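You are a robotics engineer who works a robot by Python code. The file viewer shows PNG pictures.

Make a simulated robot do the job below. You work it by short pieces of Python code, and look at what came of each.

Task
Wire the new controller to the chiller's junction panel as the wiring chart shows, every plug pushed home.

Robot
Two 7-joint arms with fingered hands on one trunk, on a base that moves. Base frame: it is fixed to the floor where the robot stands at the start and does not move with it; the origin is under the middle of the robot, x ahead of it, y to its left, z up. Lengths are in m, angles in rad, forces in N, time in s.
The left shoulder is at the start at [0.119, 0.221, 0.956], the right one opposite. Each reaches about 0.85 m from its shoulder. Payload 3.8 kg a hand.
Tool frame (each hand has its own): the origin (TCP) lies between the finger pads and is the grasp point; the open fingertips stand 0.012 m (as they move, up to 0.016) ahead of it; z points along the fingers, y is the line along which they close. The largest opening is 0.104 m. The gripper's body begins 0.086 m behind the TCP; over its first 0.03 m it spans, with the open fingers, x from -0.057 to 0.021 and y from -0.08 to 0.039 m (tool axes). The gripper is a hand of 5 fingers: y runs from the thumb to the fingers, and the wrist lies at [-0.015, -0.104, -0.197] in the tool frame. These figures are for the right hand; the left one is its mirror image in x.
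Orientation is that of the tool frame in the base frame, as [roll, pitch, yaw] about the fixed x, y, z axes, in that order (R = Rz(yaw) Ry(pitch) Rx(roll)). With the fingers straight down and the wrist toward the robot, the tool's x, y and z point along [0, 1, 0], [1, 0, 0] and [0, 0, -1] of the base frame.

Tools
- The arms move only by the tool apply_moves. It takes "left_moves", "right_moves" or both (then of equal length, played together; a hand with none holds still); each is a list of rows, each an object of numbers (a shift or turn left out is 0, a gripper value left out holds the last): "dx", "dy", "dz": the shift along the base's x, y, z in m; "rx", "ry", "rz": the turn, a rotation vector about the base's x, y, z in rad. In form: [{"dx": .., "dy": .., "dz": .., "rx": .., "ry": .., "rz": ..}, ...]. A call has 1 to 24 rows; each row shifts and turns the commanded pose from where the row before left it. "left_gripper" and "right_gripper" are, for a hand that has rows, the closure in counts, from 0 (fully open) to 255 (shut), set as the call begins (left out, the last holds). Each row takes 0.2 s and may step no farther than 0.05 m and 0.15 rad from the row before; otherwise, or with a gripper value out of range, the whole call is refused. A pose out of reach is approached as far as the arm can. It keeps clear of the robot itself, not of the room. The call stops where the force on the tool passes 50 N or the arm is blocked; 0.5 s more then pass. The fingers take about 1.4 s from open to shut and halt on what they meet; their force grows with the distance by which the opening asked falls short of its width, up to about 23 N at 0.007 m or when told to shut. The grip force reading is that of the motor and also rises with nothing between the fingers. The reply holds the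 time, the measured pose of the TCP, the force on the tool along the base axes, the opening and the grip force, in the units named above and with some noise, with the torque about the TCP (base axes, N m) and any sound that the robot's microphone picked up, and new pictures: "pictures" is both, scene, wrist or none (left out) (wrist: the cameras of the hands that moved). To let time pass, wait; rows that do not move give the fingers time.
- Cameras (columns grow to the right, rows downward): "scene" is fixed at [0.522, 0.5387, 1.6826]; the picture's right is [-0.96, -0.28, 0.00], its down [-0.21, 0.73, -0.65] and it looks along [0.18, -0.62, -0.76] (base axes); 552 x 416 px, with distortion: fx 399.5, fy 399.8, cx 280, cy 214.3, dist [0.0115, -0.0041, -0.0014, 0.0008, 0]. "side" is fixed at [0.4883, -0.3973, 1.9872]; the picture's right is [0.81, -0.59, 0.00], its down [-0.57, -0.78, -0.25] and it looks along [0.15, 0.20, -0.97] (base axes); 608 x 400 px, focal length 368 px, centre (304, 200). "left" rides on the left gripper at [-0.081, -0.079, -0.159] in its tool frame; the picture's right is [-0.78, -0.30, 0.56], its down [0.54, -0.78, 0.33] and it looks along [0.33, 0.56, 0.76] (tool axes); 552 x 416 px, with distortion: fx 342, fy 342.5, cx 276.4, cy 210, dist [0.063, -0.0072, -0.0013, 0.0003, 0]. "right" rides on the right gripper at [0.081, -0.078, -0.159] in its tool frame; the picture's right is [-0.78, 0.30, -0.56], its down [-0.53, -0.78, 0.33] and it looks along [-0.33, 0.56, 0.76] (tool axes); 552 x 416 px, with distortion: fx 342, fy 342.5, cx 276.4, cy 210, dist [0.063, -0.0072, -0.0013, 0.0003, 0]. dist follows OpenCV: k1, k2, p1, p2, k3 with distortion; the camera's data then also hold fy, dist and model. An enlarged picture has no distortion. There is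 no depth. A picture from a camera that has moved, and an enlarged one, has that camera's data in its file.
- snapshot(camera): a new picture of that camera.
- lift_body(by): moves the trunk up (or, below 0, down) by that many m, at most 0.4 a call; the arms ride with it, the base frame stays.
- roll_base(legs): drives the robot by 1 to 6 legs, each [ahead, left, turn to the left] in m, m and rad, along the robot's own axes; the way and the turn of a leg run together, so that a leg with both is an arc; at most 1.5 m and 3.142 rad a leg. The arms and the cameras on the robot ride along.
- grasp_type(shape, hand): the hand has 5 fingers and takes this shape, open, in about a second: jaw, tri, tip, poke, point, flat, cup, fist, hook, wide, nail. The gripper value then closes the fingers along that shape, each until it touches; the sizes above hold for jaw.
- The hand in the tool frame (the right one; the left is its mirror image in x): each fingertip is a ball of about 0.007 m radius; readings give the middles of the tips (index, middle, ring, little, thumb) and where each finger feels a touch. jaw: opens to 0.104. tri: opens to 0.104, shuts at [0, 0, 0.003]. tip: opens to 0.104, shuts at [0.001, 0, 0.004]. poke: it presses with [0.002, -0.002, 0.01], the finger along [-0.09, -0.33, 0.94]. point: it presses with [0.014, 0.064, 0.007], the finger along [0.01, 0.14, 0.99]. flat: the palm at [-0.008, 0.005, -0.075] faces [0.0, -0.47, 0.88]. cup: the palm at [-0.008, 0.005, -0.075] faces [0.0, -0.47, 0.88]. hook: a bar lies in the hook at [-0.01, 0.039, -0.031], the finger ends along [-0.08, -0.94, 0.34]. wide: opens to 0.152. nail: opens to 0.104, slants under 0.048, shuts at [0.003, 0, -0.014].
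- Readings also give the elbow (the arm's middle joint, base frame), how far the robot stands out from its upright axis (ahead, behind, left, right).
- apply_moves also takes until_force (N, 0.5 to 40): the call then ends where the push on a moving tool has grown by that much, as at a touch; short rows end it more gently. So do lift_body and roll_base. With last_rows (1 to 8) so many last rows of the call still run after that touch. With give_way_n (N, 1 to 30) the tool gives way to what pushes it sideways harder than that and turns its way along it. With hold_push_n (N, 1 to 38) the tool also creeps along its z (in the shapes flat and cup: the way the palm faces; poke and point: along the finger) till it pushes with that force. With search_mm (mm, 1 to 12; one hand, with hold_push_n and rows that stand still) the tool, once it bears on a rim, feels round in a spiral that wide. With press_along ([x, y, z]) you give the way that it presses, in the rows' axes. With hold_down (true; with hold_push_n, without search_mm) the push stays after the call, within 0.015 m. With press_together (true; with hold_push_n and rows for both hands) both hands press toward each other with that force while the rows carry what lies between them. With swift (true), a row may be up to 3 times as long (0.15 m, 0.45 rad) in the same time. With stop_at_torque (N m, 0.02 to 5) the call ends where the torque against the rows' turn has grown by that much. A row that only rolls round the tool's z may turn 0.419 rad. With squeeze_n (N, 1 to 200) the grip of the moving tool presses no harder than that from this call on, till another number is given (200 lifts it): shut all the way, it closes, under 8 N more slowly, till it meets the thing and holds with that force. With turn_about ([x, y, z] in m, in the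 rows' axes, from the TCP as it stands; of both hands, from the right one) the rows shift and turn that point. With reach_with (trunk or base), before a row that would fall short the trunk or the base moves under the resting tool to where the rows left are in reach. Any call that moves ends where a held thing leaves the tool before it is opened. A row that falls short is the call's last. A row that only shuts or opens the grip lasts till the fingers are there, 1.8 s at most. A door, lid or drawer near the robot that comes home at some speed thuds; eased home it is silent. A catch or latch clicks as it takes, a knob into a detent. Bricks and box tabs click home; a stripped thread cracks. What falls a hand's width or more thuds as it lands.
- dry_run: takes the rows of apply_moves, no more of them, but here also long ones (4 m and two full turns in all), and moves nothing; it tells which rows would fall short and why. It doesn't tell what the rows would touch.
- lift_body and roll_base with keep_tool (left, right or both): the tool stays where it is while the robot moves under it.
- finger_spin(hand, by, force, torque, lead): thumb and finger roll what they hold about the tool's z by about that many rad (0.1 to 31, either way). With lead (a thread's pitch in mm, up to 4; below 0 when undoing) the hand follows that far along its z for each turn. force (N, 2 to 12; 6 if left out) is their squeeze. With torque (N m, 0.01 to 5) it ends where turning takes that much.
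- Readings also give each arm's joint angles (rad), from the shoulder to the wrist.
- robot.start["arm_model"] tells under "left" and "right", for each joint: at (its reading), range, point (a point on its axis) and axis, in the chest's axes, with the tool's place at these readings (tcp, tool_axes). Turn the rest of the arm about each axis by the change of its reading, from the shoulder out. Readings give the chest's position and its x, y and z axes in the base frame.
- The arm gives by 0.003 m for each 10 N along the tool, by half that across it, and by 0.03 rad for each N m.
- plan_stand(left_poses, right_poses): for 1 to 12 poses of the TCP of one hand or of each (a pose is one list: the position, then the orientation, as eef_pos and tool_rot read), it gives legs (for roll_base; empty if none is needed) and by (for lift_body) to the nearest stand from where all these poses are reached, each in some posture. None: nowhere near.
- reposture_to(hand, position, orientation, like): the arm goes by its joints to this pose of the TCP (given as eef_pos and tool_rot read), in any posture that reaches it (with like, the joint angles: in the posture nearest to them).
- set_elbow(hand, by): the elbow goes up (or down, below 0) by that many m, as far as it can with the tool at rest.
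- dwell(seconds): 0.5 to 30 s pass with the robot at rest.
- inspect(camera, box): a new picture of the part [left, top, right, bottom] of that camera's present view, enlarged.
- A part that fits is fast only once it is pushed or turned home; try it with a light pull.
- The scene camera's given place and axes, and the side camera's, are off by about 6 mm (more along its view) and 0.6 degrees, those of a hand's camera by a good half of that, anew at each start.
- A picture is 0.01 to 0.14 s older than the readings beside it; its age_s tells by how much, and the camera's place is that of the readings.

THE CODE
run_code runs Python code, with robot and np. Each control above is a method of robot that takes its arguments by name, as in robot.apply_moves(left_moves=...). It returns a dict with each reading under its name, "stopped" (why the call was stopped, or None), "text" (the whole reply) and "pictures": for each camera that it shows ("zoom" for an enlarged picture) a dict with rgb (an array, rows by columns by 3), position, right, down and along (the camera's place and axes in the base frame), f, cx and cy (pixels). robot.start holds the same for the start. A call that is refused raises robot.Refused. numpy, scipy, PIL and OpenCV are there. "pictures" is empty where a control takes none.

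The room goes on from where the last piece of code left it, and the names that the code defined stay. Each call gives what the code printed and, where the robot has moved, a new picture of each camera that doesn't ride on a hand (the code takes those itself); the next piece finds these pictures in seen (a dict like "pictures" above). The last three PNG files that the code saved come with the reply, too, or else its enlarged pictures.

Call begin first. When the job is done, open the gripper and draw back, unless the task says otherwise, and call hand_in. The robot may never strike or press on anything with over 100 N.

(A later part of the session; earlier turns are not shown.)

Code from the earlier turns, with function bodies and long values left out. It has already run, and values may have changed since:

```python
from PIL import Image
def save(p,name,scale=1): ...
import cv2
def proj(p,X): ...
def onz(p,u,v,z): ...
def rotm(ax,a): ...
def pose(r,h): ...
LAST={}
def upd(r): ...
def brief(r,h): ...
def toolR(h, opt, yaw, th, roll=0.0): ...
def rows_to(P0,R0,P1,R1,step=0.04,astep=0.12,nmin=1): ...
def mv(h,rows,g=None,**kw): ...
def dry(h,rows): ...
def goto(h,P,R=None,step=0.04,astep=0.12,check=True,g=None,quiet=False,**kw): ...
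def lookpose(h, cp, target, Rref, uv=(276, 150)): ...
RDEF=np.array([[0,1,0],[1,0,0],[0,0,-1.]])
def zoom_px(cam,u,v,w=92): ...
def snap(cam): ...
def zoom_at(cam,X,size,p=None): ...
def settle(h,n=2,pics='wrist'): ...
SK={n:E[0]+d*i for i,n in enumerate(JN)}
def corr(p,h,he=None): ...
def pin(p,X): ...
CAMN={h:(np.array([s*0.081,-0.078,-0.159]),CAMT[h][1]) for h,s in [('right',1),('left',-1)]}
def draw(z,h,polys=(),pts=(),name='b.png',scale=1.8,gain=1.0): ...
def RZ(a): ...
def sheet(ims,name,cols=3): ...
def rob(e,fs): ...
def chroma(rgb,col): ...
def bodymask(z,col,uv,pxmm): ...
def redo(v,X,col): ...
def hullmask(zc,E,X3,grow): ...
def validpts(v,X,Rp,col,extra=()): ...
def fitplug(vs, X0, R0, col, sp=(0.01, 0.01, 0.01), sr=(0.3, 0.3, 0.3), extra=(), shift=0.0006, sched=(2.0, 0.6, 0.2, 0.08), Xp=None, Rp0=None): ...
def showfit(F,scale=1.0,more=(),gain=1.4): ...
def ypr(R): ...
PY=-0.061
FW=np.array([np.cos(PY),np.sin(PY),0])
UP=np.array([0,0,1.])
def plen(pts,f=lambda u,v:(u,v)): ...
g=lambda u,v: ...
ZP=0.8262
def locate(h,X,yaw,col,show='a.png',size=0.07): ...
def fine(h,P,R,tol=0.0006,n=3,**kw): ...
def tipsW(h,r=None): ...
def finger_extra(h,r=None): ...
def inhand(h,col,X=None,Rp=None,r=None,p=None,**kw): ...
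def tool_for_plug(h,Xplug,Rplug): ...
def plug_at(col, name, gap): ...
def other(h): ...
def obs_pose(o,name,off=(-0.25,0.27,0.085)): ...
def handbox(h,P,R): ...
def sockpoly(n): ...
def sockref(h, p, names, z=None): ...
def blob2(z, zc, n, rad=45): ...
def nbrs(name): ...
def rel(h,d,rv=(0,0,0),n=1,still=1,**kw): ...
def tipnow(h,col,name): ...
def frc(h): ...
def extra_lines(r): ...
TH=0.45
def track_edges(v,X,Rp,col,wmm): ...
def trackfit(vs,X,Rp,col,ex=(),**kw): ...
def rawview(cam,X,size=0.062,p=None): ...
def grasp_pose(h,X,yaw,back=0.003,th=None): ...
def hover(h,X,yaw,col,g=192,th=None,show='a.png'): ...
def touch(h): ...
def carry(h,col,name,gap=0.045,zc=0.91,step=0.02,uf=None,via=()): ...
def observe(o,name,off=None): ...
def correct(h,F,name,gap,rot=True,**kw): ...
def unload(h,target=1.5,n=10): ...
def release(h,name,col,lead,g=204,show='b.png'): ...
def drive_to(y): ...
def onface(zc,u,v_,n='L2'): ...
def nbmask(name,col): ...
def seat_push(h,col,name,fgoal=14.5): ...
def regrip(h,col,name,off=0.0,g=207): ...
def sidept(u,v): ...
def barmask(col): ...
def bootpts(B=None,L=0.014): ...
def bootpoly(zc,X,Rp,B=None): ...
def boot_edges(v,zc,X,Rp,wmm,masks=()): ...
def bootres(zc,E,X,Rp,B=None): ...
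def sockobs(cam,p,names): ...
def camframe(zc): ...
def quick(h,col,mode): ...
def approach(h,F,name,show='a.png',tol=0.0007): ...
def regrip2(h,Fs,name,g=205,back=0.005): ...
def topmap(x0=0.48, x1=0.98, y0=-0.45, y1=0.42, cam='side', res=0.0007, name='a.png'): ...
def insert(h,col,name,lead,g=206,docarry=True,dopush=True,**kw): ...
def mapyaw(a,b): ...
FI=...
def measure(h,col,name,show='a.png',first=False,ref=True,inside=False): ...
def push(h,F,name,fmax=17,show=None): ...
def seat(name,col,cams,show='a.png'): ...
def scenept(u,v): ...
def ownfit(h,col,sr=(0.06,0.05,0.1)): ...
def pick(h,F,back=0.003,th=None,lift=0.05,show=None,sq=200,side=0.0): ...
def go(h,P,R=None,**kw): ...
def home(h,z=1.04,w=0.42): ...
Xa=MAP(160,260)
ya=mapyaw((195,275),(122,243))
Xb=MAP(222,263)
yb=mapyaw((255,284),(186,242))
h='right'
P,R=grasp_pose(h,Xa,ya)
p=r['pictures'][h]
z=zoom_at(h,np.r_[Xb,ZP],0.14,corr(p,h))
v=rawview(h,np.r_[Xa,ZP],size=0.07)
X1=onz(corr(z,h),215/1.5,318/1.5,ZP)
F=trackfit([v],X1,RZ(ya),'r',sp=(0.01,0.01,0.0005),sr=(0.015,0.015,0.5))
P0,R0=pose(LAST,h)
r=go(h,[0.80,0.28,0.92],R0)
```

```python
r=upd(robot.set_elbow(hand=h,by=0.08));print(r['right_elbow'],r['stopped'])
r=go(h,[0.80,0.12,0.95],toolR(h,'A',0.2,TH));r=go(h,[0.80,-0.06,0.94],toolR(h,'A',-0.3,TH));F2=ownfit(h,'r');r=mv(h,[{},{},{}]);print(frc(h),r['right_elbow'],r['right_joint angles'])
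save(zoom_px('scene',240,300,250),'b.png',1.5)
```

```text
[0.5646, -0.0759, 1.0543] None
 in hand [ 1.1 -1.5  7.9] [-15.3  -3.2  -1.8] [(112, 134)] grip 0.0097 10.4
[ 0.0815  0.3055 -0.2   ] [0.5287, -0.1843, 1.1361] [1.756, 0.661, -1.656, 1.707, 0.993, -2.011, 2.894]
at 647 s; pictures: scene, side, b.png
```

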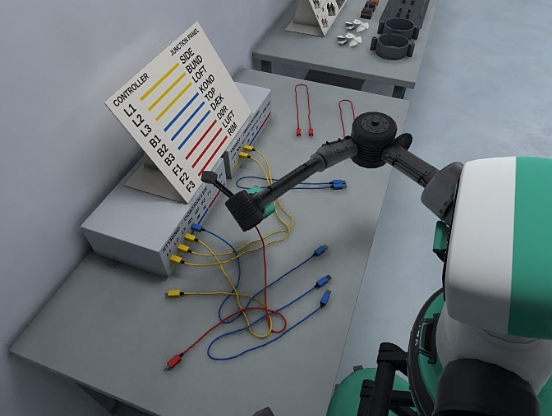

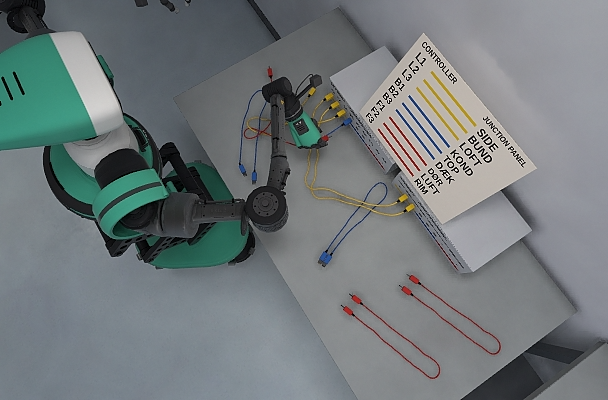

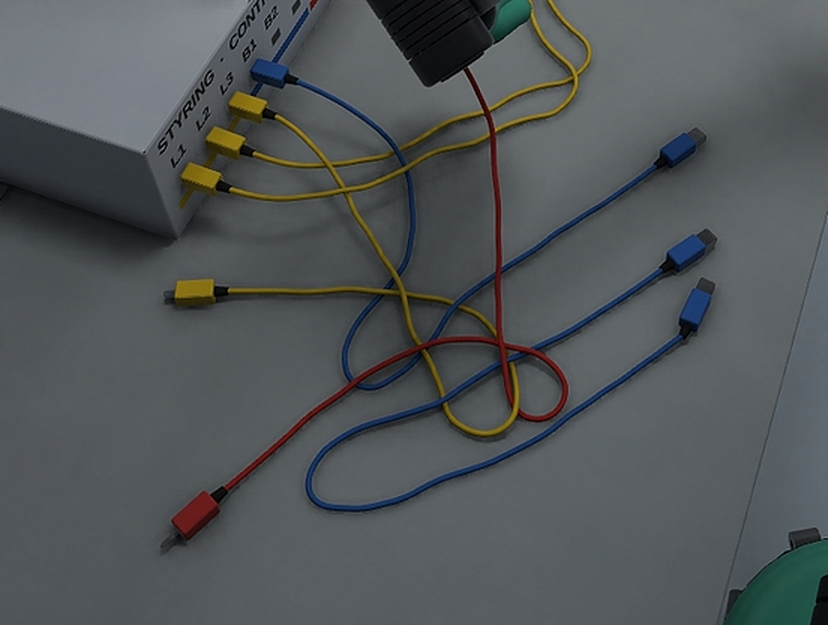

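```python
r=go(h,[0.82,-0.10,0.925],toolR(h,'A',-0.06,TH));r=upd(robot.set_elbow(hand=h,by=-0.05));print(r['right_joint angles'])
ok=insert(h,'r','F2','R3',zc=0.91,step=0.012,dopush=False)
```

```text
[1.484, 0.82, -1.37, 1.772, 0.672, -1.895, 2.512]
t=655.7 right pos=[0.8404, -0.175, 0.8772] rot=[-3.1, -0.391, -0.107] F=[0.3, -0.6, -0.7] gap=0.0097 ff=10.1 stop=None ['right_touch: [[0.0014, 0.0072, 0.0038], -, -, -, [0.0019, -0.008, 0.0029]]']
  tip [-56.7  -4.2   4.5] ypr [-4.2 -6.7  3.3] [(64, 80), (41, 78), (113, 126)] inh [ 0.3 -0.3  6.8] 3 3
  tip [-25.6   0.4  -0.6] ypr [-0.7 -1.8  3.6] [(47, 70), (23, 64), (115, 133)] inh [1.8 0.3 8.4] 3 2
  tip [-11.1  -0.6   0.5] ypr [-0.7 -3.1  3.6] [(45, 66), (15, 43), (113, 134)] inh [ 0.3 -1.4  7.6] 0 2
  tip [-6.2  1.2  0.6] ypr [-2.2 -3.9  3.9] [(42, 64), (11, 21), (105, 130)] inh [-0.1 -1.3  7.9] 0 2
  tip [-3.  -1.2  0. ] ypr [-2.8 -4.9  3.8] [(43, 63), (13, 22), (95, 122)] inh [-0.6  0.3  7.7] 0 2
  tip [-1.8 -0.2  0.8] ypr [-2.8 -5.9  4. ] [(43, 61), (12, 21), (98, 128)] inh [ 1.  -0.9  6.5] 0 2
  tip [-2.5  1.4  0.7] ypr [-3.1 -6.6  4. ] [(42, 61), (8, 17), (92, 119)] inh [-1.  -1.2  8.1] 0 2
NOT aligned
at 707 s; pictures: scene, side, a.png
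```

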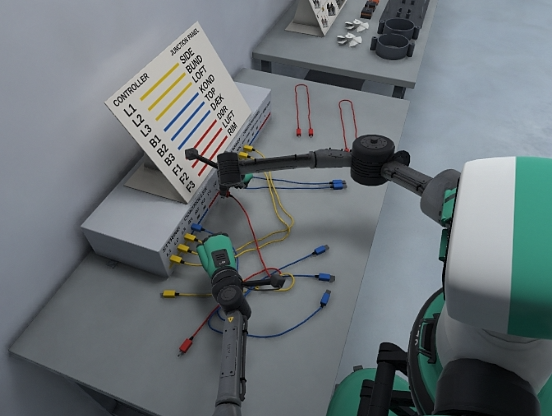

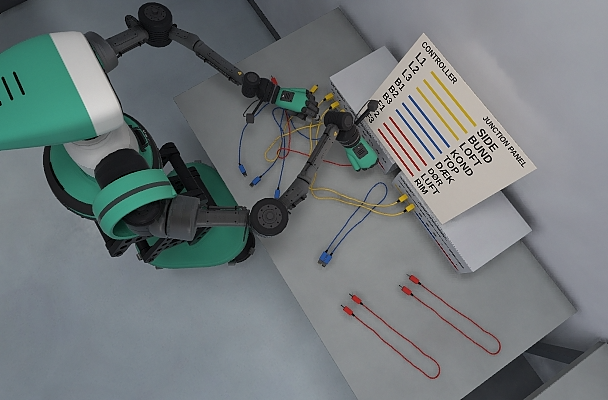

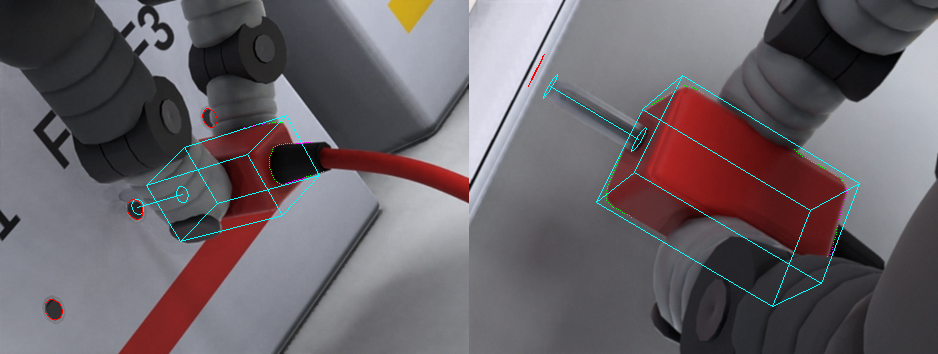

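```python
def camroom(h):
    P,R=pose(LAST,h);c=P+R@CAMN[h][0];fw=(c-SK['LOFT'])@FW;return round(float((0.008+(c[2]-0.025-0.94)*0.674)-(fw+0.025)),3)
F=measure(h,'r','F2',first=True,show=None);F=measure(h,'r','F2',first=True,show=None);sheet(showfit(F,1.3,more=[(sockpoly('F2'),'red')]),'a.png');brief(LAST,h);print('camera room',camroom(h))
```

```text
tip [-2.3  2.1  4. ] ypr [ -1.2 -11.4   4.9] [(47, 65), (35, 37), (101, 117)] inh [-0.2 -1.1  7.3] 0 2
  tip [-2.2  2.   4.5] ypr [ -0.8 -12.2   6.1] [(44, 64), (34, 38), (113, 116)] inh [ 0.1 -0.9  7.2] 0 2
t=708.4 right pos=[0.8964, -0.1758, 0.8753] rot=[-3.094, -0.279, -0.033] F=[0.3, -0.8, 0.4] gap=0.0102 ff=9.9 stop=None ['right_touch: [[0.0014, 0.0068, 0.0037], -, -, -, [-0.0002, -0.008, 0.0027]]']
camera room 0.043
at 708 s; pictures: scene, side, a.png
```

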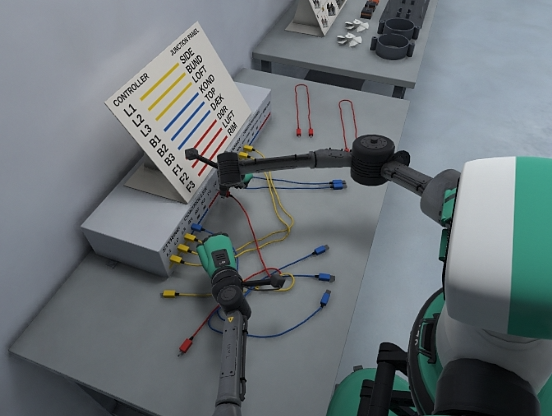

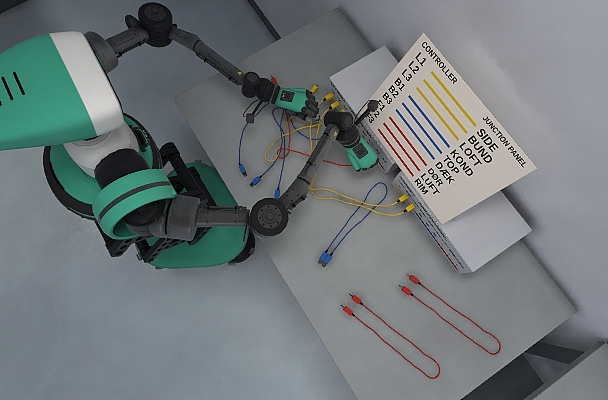

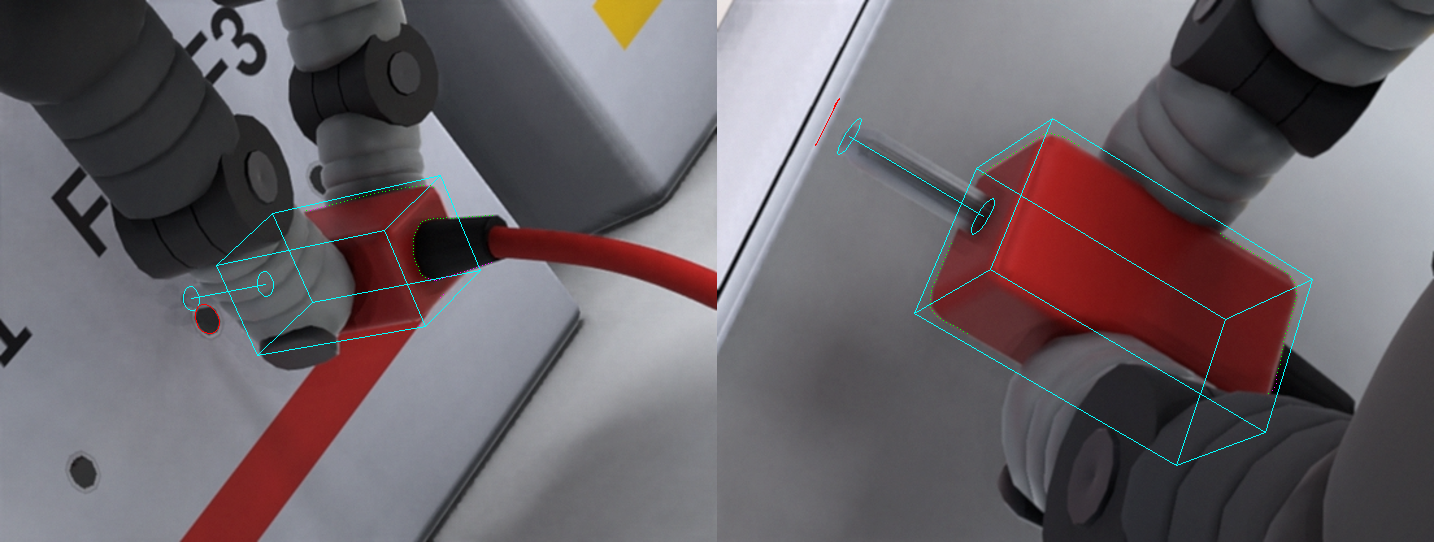

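```python
def putdown(h,X,yaw,g=195):
    Xp=np.array([X[0],X[1],ZP+0.002]);P,R=tool_for_plug(h,Xp,RZ(yaw))
    go(h,P+[0,0,0.02],R);r=goto(h,P,R,step=0.004,until_force=3,quiet=True)
    for i in range(5):
        if r['stopped'] or LAST[h+'_contact_force'][2]>1.5: break
        r=rel(h,[0,0,-0.001],still=2)
    r=mv(h,[{}],g=g);r=rel(h,[0,0,0.012],n=3,still=0);r=rel(h,[0,0,0.03],n=2)
r=rel(h,-0.05*FW+0.01*UP,n=5);r=home('left',w=0.3)
P0,R0=pose(LAST,h);r=go(h,[0.83,-0.27,0.895],R0);print(frc(h));r=go(h,[0.825,-0.18,0.885],R0)
F2=ownfit(h,'r',sr=(0.1,0.15,0.1))
putdown(h,[0.825,-0.18],-0.2)
F=hover(h,[0.825,-0.18],-0.2,'r',show='c.png')
save(zoom_px('scene',240,280,280),'b.png',1.5)
```

```text
[-0.0937 -0.1059 -0.9   ]
 in hand [ 0.6 -1.5  7.9] [ -4.4 -14.4   7.3] [(116, 123)] grip 0.0102 10.1
plug [ 0.8353 -0.1953  0.8265] ypr [-0.7279  0.0035  0.0195] [(167, 167)]
at 733 s; pictures: scene, side, c.png, b.png
```

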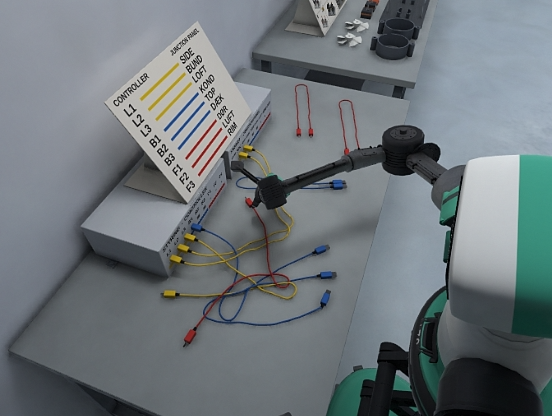

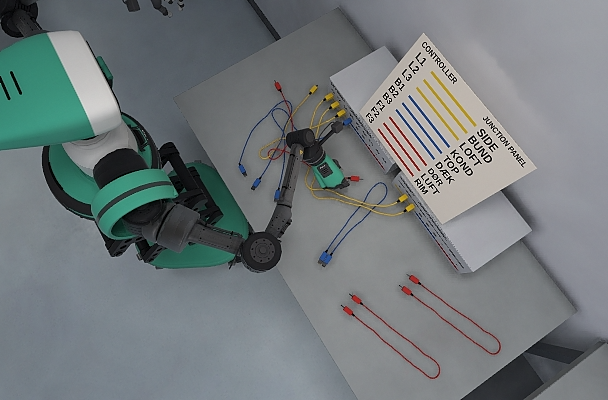

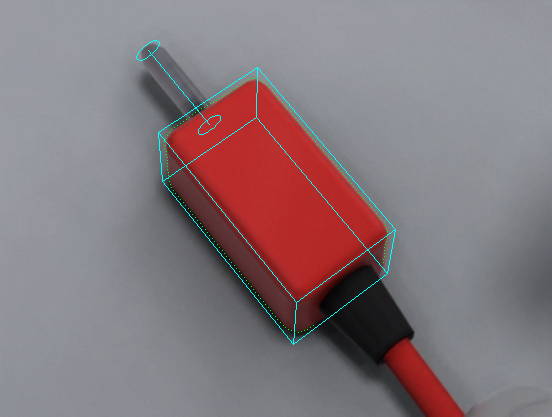

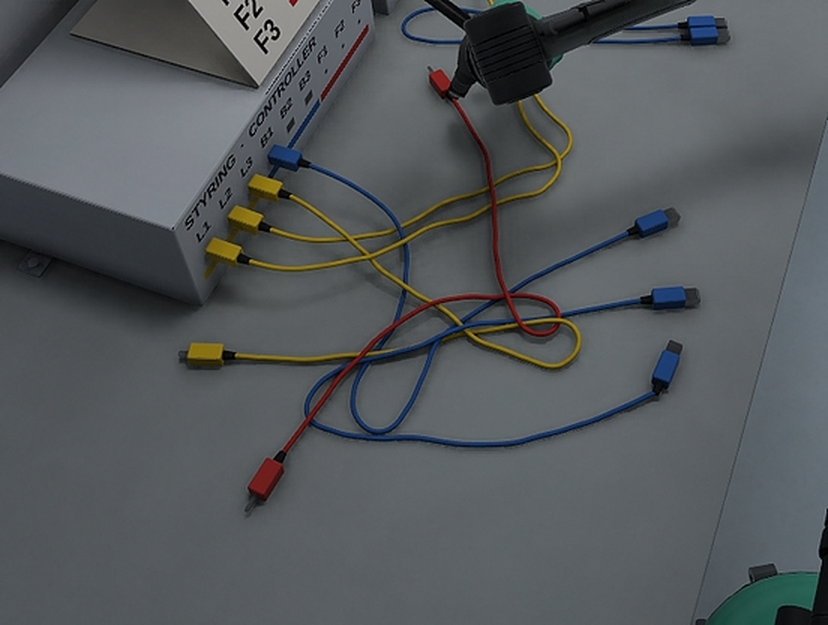

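```python
src='''
def measure(h,col,name,show='a.png',first=False,ref=True,inside=False):
    F=measure0(h,col,name,show=None,first=first,ref=ref,inside=inside) if False else None
'''
_measure=measure
def measure(h,col,name,show='a.png',first=False,ref=True,inside=False):
    # follow slow pivoting: if the outline fits badly with tight priors, fit again with loose ones
    F=_measure(h,col,name,show=show,first=first,ref=ref,inside=inside)
    for k in range(2):
        (b0,b1),(o0,o1),(a0,a1)=F['inl']
        if a1>60 and (a0<0.88*a1 or (o1>15 and o0<0.6*o1)):
            a=F['ang'].copy();F=_measure(h,col,name,show=show,first=True,ref=ref,inside=inside)
            if np.abs(F['ang']-a).max()<0.015: break
        else: break
    return F
P,R=grasp_pose(h,F['X'],ypr(F['R'])[0]);print(dry(h,rows_to(*pose(LAST,h),P,R))[:200])
F2=pick(h,F,back=0.005)
ok=insert(h,'r','F2','R3',zc=0.88,step=0.012,dopush=False)
```

```text
every row is in reach
right fingertips at the last pose, as now bent (base frame): [[0.82, -0.209, 0.829], [0.814, -0.171, 0.871], [0.803, -0.156, 0.871], [0.794, -0.147, 0.872], [0.848, -0.178, 0.829
 down err [-0.8 -0.8  0.5] -> [ 0.1 -0.4 -0.1] [-0.2, 0.3, 2.3] ['right_touch: [-, -, -, -, [-0.005, -0.0235, 0.0109]]']
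 in hand [2.4 0.8 8.3] [-42.6   0.7  -1.1] [(107, 108)] grip 0.0091 10.8
t=748.1 right pos=[0.8393, -0.174, 0.8769] rot=[-3.122, -0.461, -0.046] F=[1.2, 0.0, -1.1] gap=0.0083 ff=10.3 stop=None ['right_touch: [[0.0012, 0.0069, 0.0035], -, -, -, [0.0004, -0.0082, 0.0037]]']
  tip [-54.7  -1.8   2.1] ypr [-1.1 -1.6  2.1] [(68, 79), (34, 83), (109, 109)] inh [2.7 0.5 7.7] 3 3
  tip [-55.1  -1.    3.2] ypr [ 0.2 -2.9  1.8] [(58, 79), (48, 90), (131, 135)] inh [3.8 0.5 7.2] 3 3
  tip [-55.1  -0.9   3.4] ypr [ 0.3 -3.2  1.8] [(59, 79), (51, 90), (130, 133)] inh [3.8 0.5 7.2] 3 3
  tip [-24.8   0.8   0.1] ypr [-0.9 -0.2  1.8] [(44, 69), (34, 60), (100, 102)] inh [3.7 1.  6.7] 3 2
  tip [-24.8   0.3  -1.3] ypr [-1.6  1.4  1.8] [(48, 70), (33, 60), (104, 104)] inh [3.5 1.2 7.2] 3 2
  tip [-24.8   0.2  -1.3] ypr [-1.7  1.5  2. ] [(48, 70), (34, 60), (105, 105)] inh [3.5 1.2 7.2] 3 2
  tip [-10.8  -1.   -0.7] ypr [-1.3  1.1  1.8] [(45, 65), (29, 50), (111, 111)] inh [4.4 1.5 7.3] 3 2
  tip [-10.8  -0.9  -0.3] ypr [-1.1  0.6  1.6] [(45, 65), (29, 50), (108, 108)] inh [4.4 1.5 7.2] 3 2
  tip [-4.7 -0.6  0.1] ypr [-2.8  0.4  1.8] [(51, 64), (28, 31), (107, 107)] inh [3.8 0.5 8. ] 2 2
at 761 s; pictures: scene, side, a.png
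```

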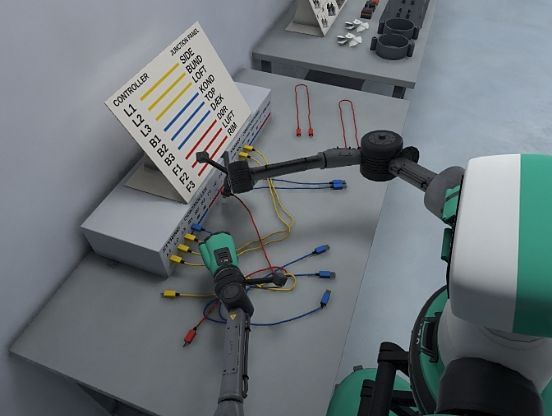

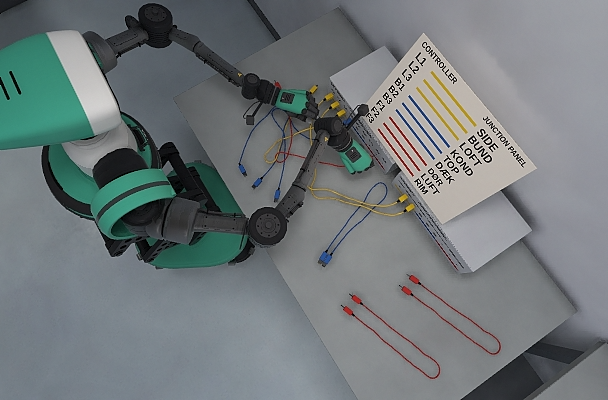

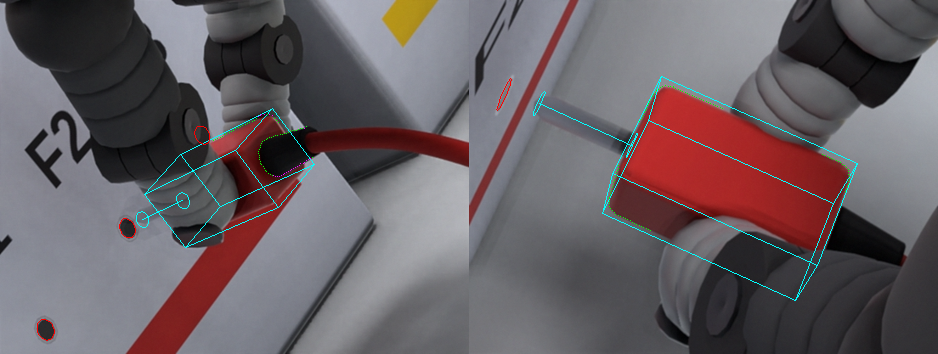

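```python
def measure(h,col,name,show='a.png',first=False,ref=True,inside=False):
    F=_measure(h,col,name,show=show,first=first,ref=ref,inside=inside)
    for k in range(2):
        a0,a1=F['inl'][2]
        if a1>60 and a0<0.88*a1:
            a=F['ang'].copy();F=_measure(h,col,name,show=show,first=True,ref=ref,inside=inside)
            if np.abs(F['ang']-a).max()<0.015: break
        else: break
    return F
ok=push(h,FI,'F2')
if ok: release(h,'F2','r','R3',g=204)
else: FI=measure(h,'r','F2',first=True)
```

```text
tip [ 3.2 -0.2 -0.2] ypr [-3.3  1.5  2.5] [(43, 61), (28, 30), (110, 110)] inh [3.8 0.  8.1] 1 1
push -2.2:1 | 1.2:0 | 1.0:1 | 3.0:3 | sq | 4.9:3(-3,0) | 4.9:4 | 8.1:4 | 9.9:6 | 10.5:10 | 11.8:12 | 12.3:14 | 12.8:16 | 18.1:12 ['heard: snap'] | 18.5:14 | 18.5:15 grip 0.0076 22.6
 unload [-10.7, -5.6, -1.5, 1.6] [ 1.6  0.3 -1.9]
 open 0.018 [-0.1  0.5  0.4] [] []
seat F2 off (fwd,left,up) mm [ 0.12  0.07 -0.09] ang [-0.3  0.5  4.2] [(223, 227)]
at 789 s; pictures: scene, side, b.png
```

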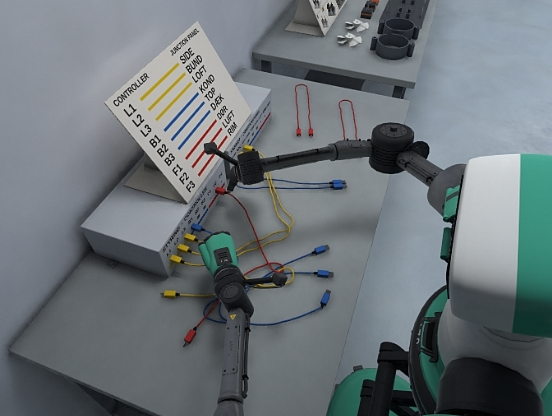

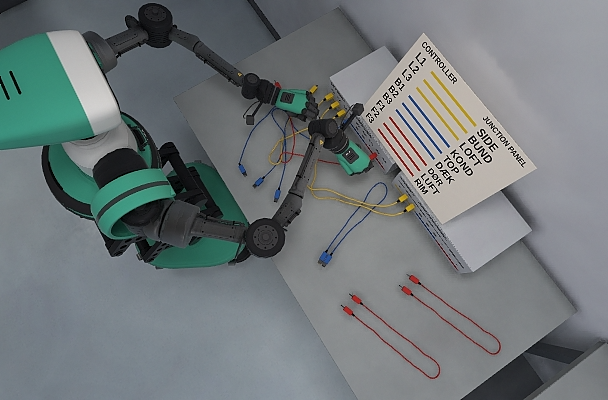

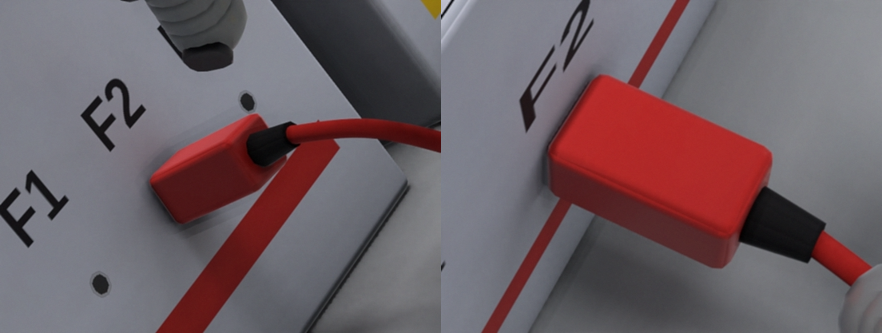

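```python
r=home('left',w=0.3);r=home('right');r=drive_to(-0.05);r=home('left')
topmap(x0=0.5,x1=0.98,y0=-0.25,y1=0.35,res=0.00055)
```

```text
base [0.2269, -0.053, -0.062] None []
at 801 s; pictures: scene, side, a.png
```

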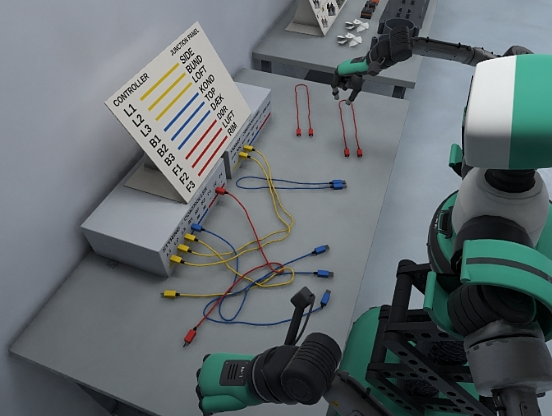

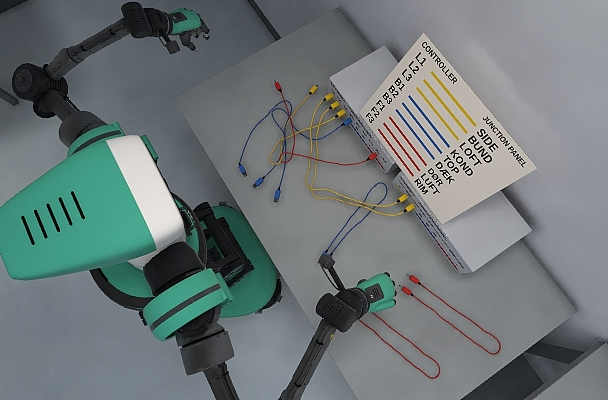

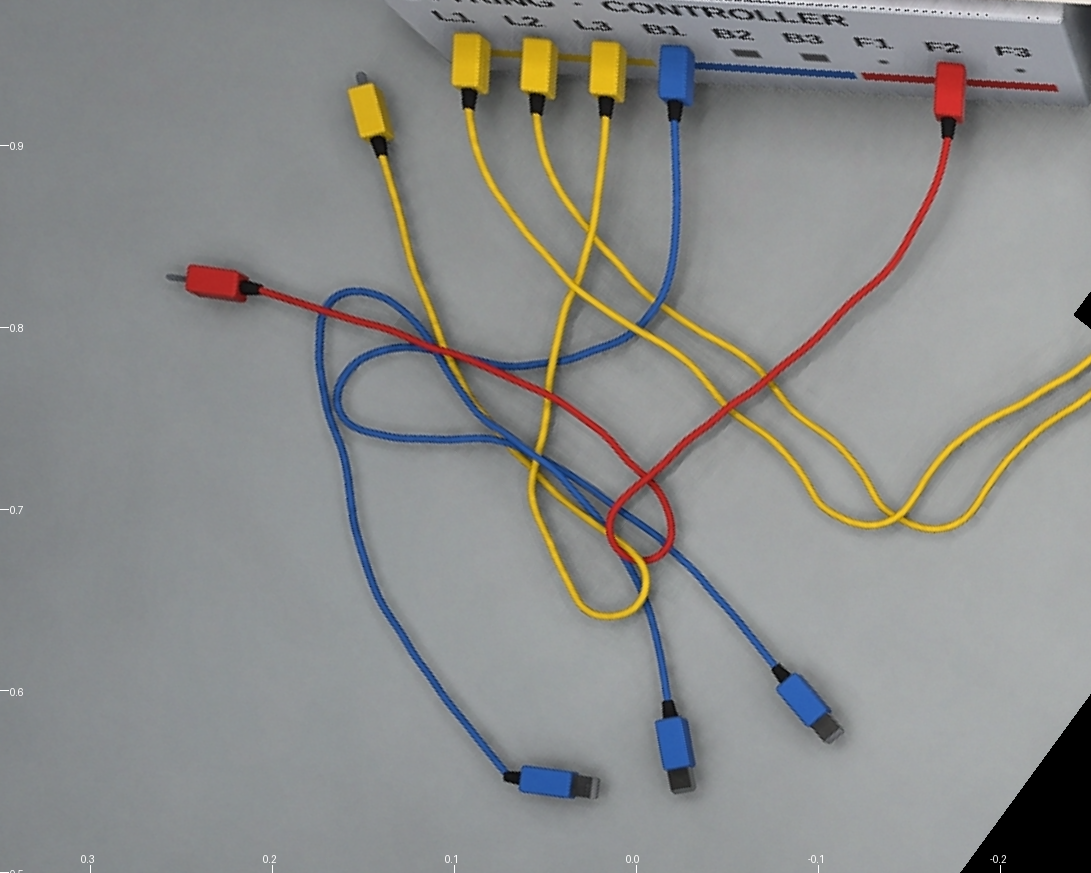

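```python
P,R=lookpose('left',np.array([0.66,-0.02,1.08]),[0.71,0.04,0.82],RDEF,uv=(400,200));print(P)
r=go('left',P,R,step=0.04,astep=0.12);r=settle('left');p=corr(r['pictures']['left'],'left')
def handmap(cam,x0,x1,y0,y1,res,name='a.png',zt=0.826):
    p=corr(snap(cam),cam);ys=np.arange(y1,y0,-res);xs=np.arange(x1,x0,-res);Y,X=np.meshgrid(ys,xs);G=np.stack([X,Y,np.full_like(X,zt)],-1)
    q=proj(p,[[x0,y0,zt],[x0,y1,zt],[x1,y0,zt],[x1,y1,zt]]);lo,hi=q.min(0),q.max(0);w=max(hi[0]-lo[0],(hi[1]-lo[1])*552/416);z=corr(zoom_px(cam,*(lo+hi)/2,min(w,550)),cam)
    q=pin(z,G.reshape(-1,3))[0].reshape(X.shape+(2,)).astype('float32');im=cv2.remap(np.asarray(z['rgb']),q[...,0],q[...,1],cv2.INTER_CUBIC)
    Image.fromarray(np.clip(im*1.3,0,255).astype('uint8')).save(name)
handmap('left',0.63,0.80,-0.05,0.12,0.00022)
```

```text
[0.6873 0.0921 0.9217]
at 804 s; pictures: scene, side, a.png
```

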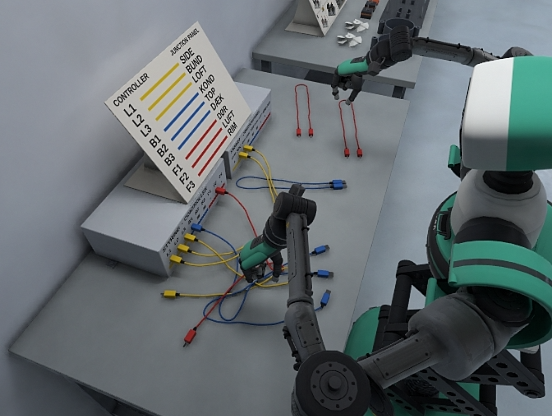

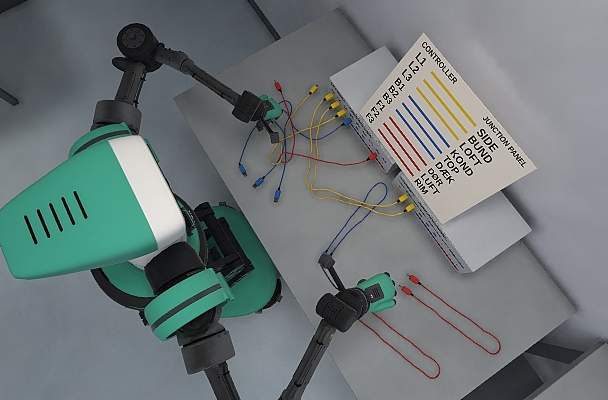

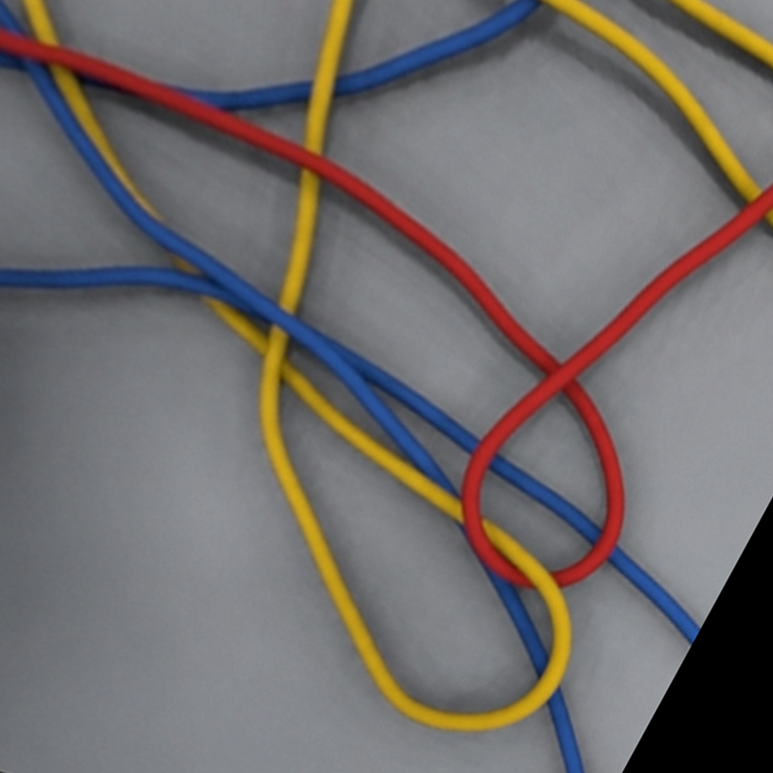

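```python
Xa=MAP(216,283);ya=mapyaw((252,289),(168,277));print(Xa,ya)
r=home('left',w=0.3);r=drive_to(0.15)
h='right';F=hover(h,Xa,ya,'r',show=None)
F2=pick(h,F,back=0.005)
P0,R0=pose(LAST,h);r=go(h,[0.80,0.18,0.95],R0);r=go(h,[0.76,0.0,0.97],toolR(h,'A',0.6,TH));r=go(h,[0.76,-0.17,0.95],toolR(h,'A',0.0,TH));F2=ownfit(h,'r')
save(zoom_px('scene',245,265,200),'b.png',1.5)
```

```text
[0.8243 0.2312] 1.4288992721907314
t=807.0 left pos=[0.6629, 0.2495, 1.0432] rot=[3.036, 0.002, 1.507] F=[0.0, 0.8, -0.9] gap=0.0206 ff=0.0 stop=None 
   err 0.0048 0.0066 q [1.902, 1.782, -1.388, 2.393, 1.367, -1.229, 0.658] elbow [0.2806, 0.4542, 1.1326]
base [0.2453, 0.152, -0.067] None []
plug [0.826  0.2308 0.8266] ypr [1.43   0.006  0.0061] [(190, 190)]
 down err [0.4 0.8 0.8] -> [-0.8  1.2 -1.2] [-0.3, -0.5, 3.8] ['right_touch: [-, -, -, -, [-0.0059, -0.022, 0.0105]]']
 in hand [0.8 1.2 6.5] [83.1  1.1 -0.2] [(98, 98)] grip 0.0068 10.4
 in hand [ 1.2 -0.3  7.9] [ 0.   0.3 -0.9] [(98, 101)] grip 0.008 10.3
at 838 s; pictures: scene, side, b.png
```

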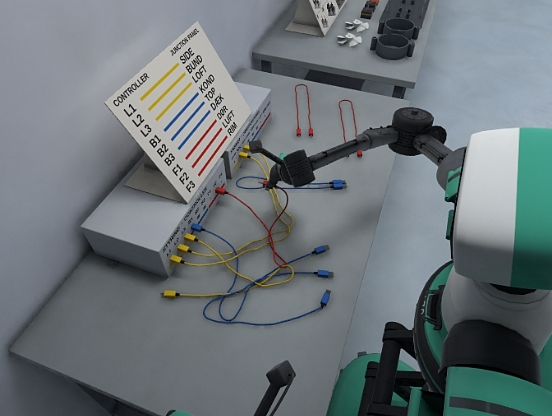

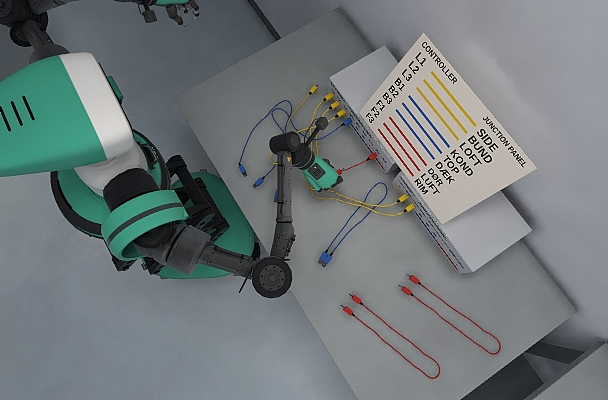

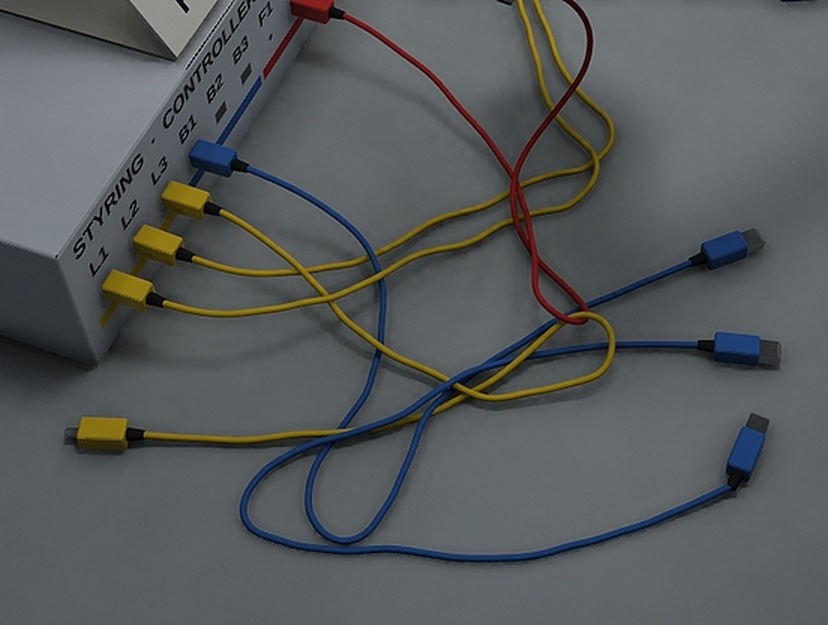

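```python
def drive_to(y,**kw):
    x0,y0,hd=LAST['robot x, y, heading'];xt=0.224+(y+0.139)*0.061;d=np.array([xt-x0,y-y0]);c_,s_=np.cos(hd),np.sin(hd)
    r=upd(robot.roll_base(legs=[[float(c_*d[0]+s_*d[1]),float(-s_*d[0]+c_*d[1]),float(PY-hd)]],**kw));print('base',r['robot x, y, heading'],r['stopped'],extra_lines(r));return r
P0,R0=pose(LAST,h);r=go(h,[0.78,-0.17,0.93],R0)
r=drive_to(-0.12,until_force=3);r=mv(h,[{},{},{}]);brief(r,h);F2=ownfit(h,'r')
save(zoom_px('scene',255,235,240),'b.png',1.5)
```

```text
base [0.2239, -0.1148, -0.062] None []
t=846.3 right pos=[0.7628, -0.4275, 0.9296] rot=[-3.141, -0.45, 0.01] F=[-0.3, -0.1, 0.9] gap=0.007 ff=10.7 stop=None ['right_touch: [[0.0008, 0.0066, 0.0043], -, -, -, [0.0011, -0.0075, 0.0028]]']
 in hand [2.4 1.  8.3] [-1.8 -2.2 -0.9] [(105, 105)] grip 0.007 10.6
at 847 s; pictures: scene, side, b.png
```

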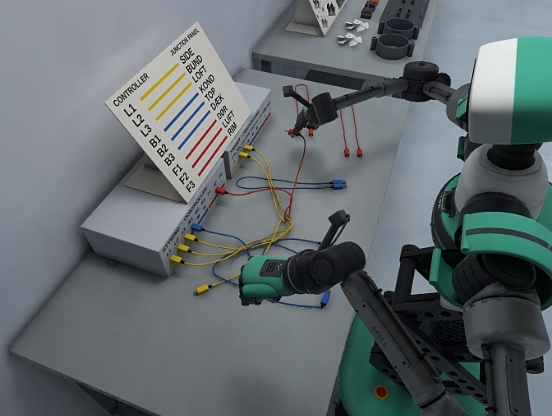

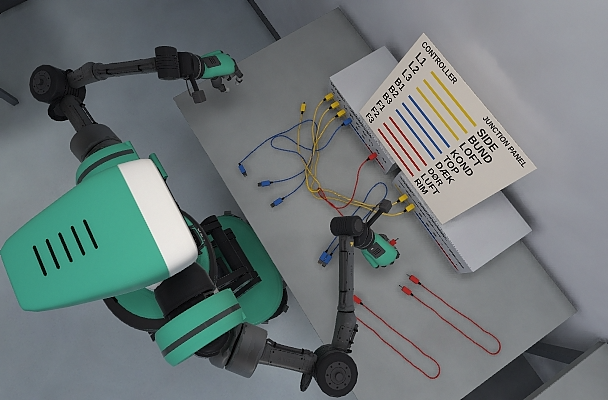

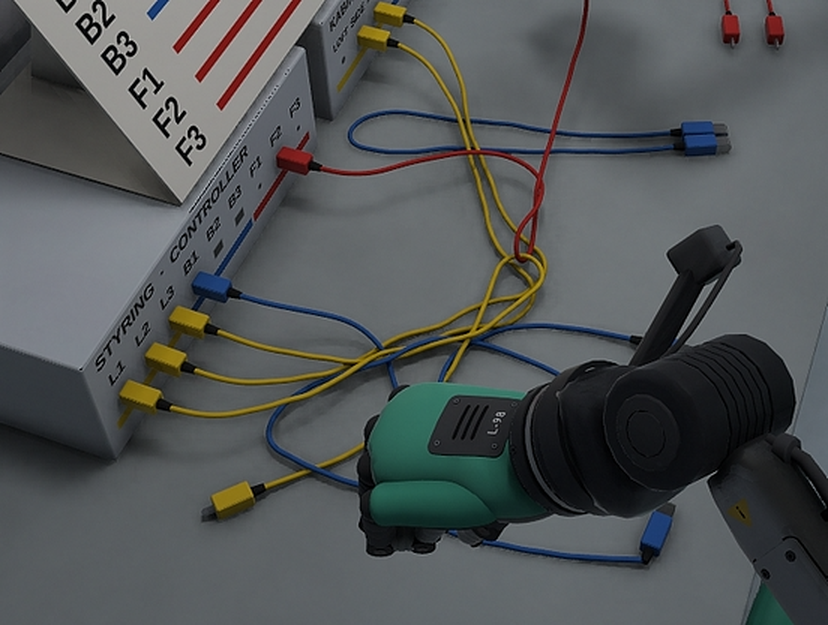

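```python
carry(h,'r','LUFT',gap=0.055,zc=0.90,step=0.01,uf=3);r=mv(h,[{},{},{},{}]);print(frc(h),r[h+'_torque'])
save(zoom_px('scene',265,205,160),'c.png',1.3)
ok=insert(h,'r','LUFT','R3',docarry=False,dopush=False)
```

```text
t=854.4 right pos=[0.819, -0.5148, 0.8761] rot=[-3.123, -0.414, -0.027] F=[-0.8, 1.1, 0.2] gap=0.0079 ff=10.3 stop=None ['right_touch: [[0.0009, 0.0084, 0.0041], -, -, -, [0.0002, -0.0066, 0.0029]]']
[-0.112   0.1935 -1.3   ] [0.03, -0.02, -0.02]
  tip [-55.   -0.9   2.8] ypr [-1.3 -1.2  0.9] [(54, 77), (41, 73), (126, 133)] inh [2.4 0.8 7.7] 3 3
  tip [-25.4  -0.1  -1. ] ypr [0.2 0.3 0.8] [(45, 67), (7, 33), (130, 135)] inh [2.8 1.6 7.5] 3 2
  tip [-11.3   0.3  -0.3] ypr [-0.   0.7  0.7] [(42, 63), (28, 47), (102, 102)] inh [2.  0.8 6.6] 3 2
  tip [-4.5 -0.  -0.5] ypr [-0.   0.7  0.8] [(41, 60), (26, 26), (107, 107)] inh [3.2 1.  7.8] 2 2
at 868 s; pictures: scene, side, c.png, a.png
```

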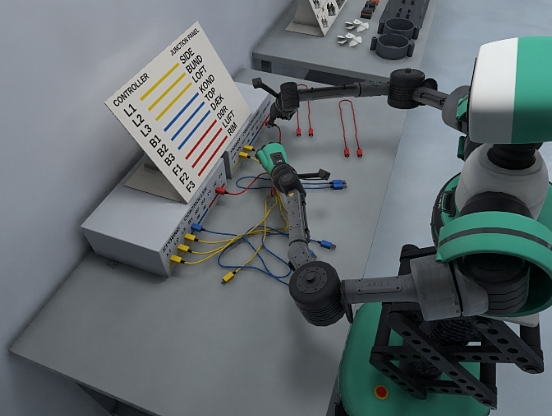

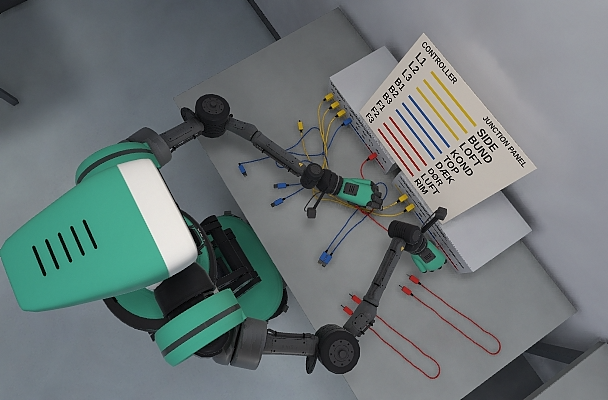

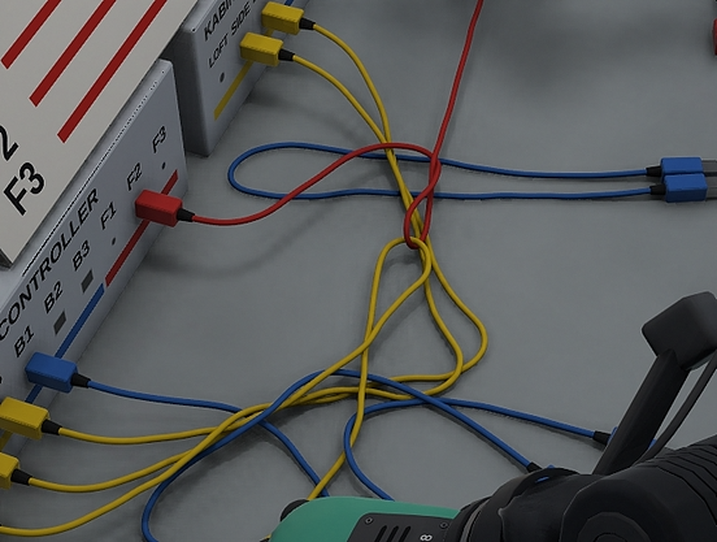

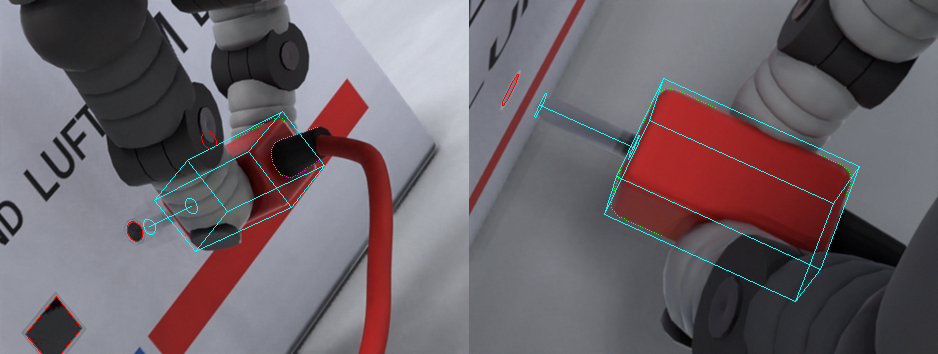

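```python
ok=push(h,FI,'LUFT',fmax=19)
if ok:
    release(h,'LUFT','r','R3',g=204);r=home('left');r=home('right');topmap(x0=0.5,x1=0.98,y0=-0.62,y1=0.22,res=0.00065)
else: FI=measure(h,'r','LUFT',first=True)
```

```text
tip [ 2.4 -0.  -0.1] ypr [3.2 1.8 1.8] [(41, 64), (27, 27), (110, 110)] inh [2.8 1.4 6.4] 1 1
push -2.6:1 | 1.1:1 | 2.1:0 | 3.3:0 | sq | 4.2:3 | 6.9:2 | 7.8:5 | 9.2:7 | 9.1:10 | 11.6:11 | 14.5:9 ['heard: snap'] | 14.8:10 | 15.6:16 grip 0.0073 22.9
 unload [-11.6, -3.5, -2.6, 1.1] [ 1.1  2.4 -1. ]
 open 0.0221 [0.3 0.2 1.9] [] []
seat LUFT off (fwd,left,up) mm [ 0.34  0.25 -0.14] ang [-0.6  0.1  5.7] [(227, 229)]
at 903 s; pictures: scene, side, b.png, a.png
```

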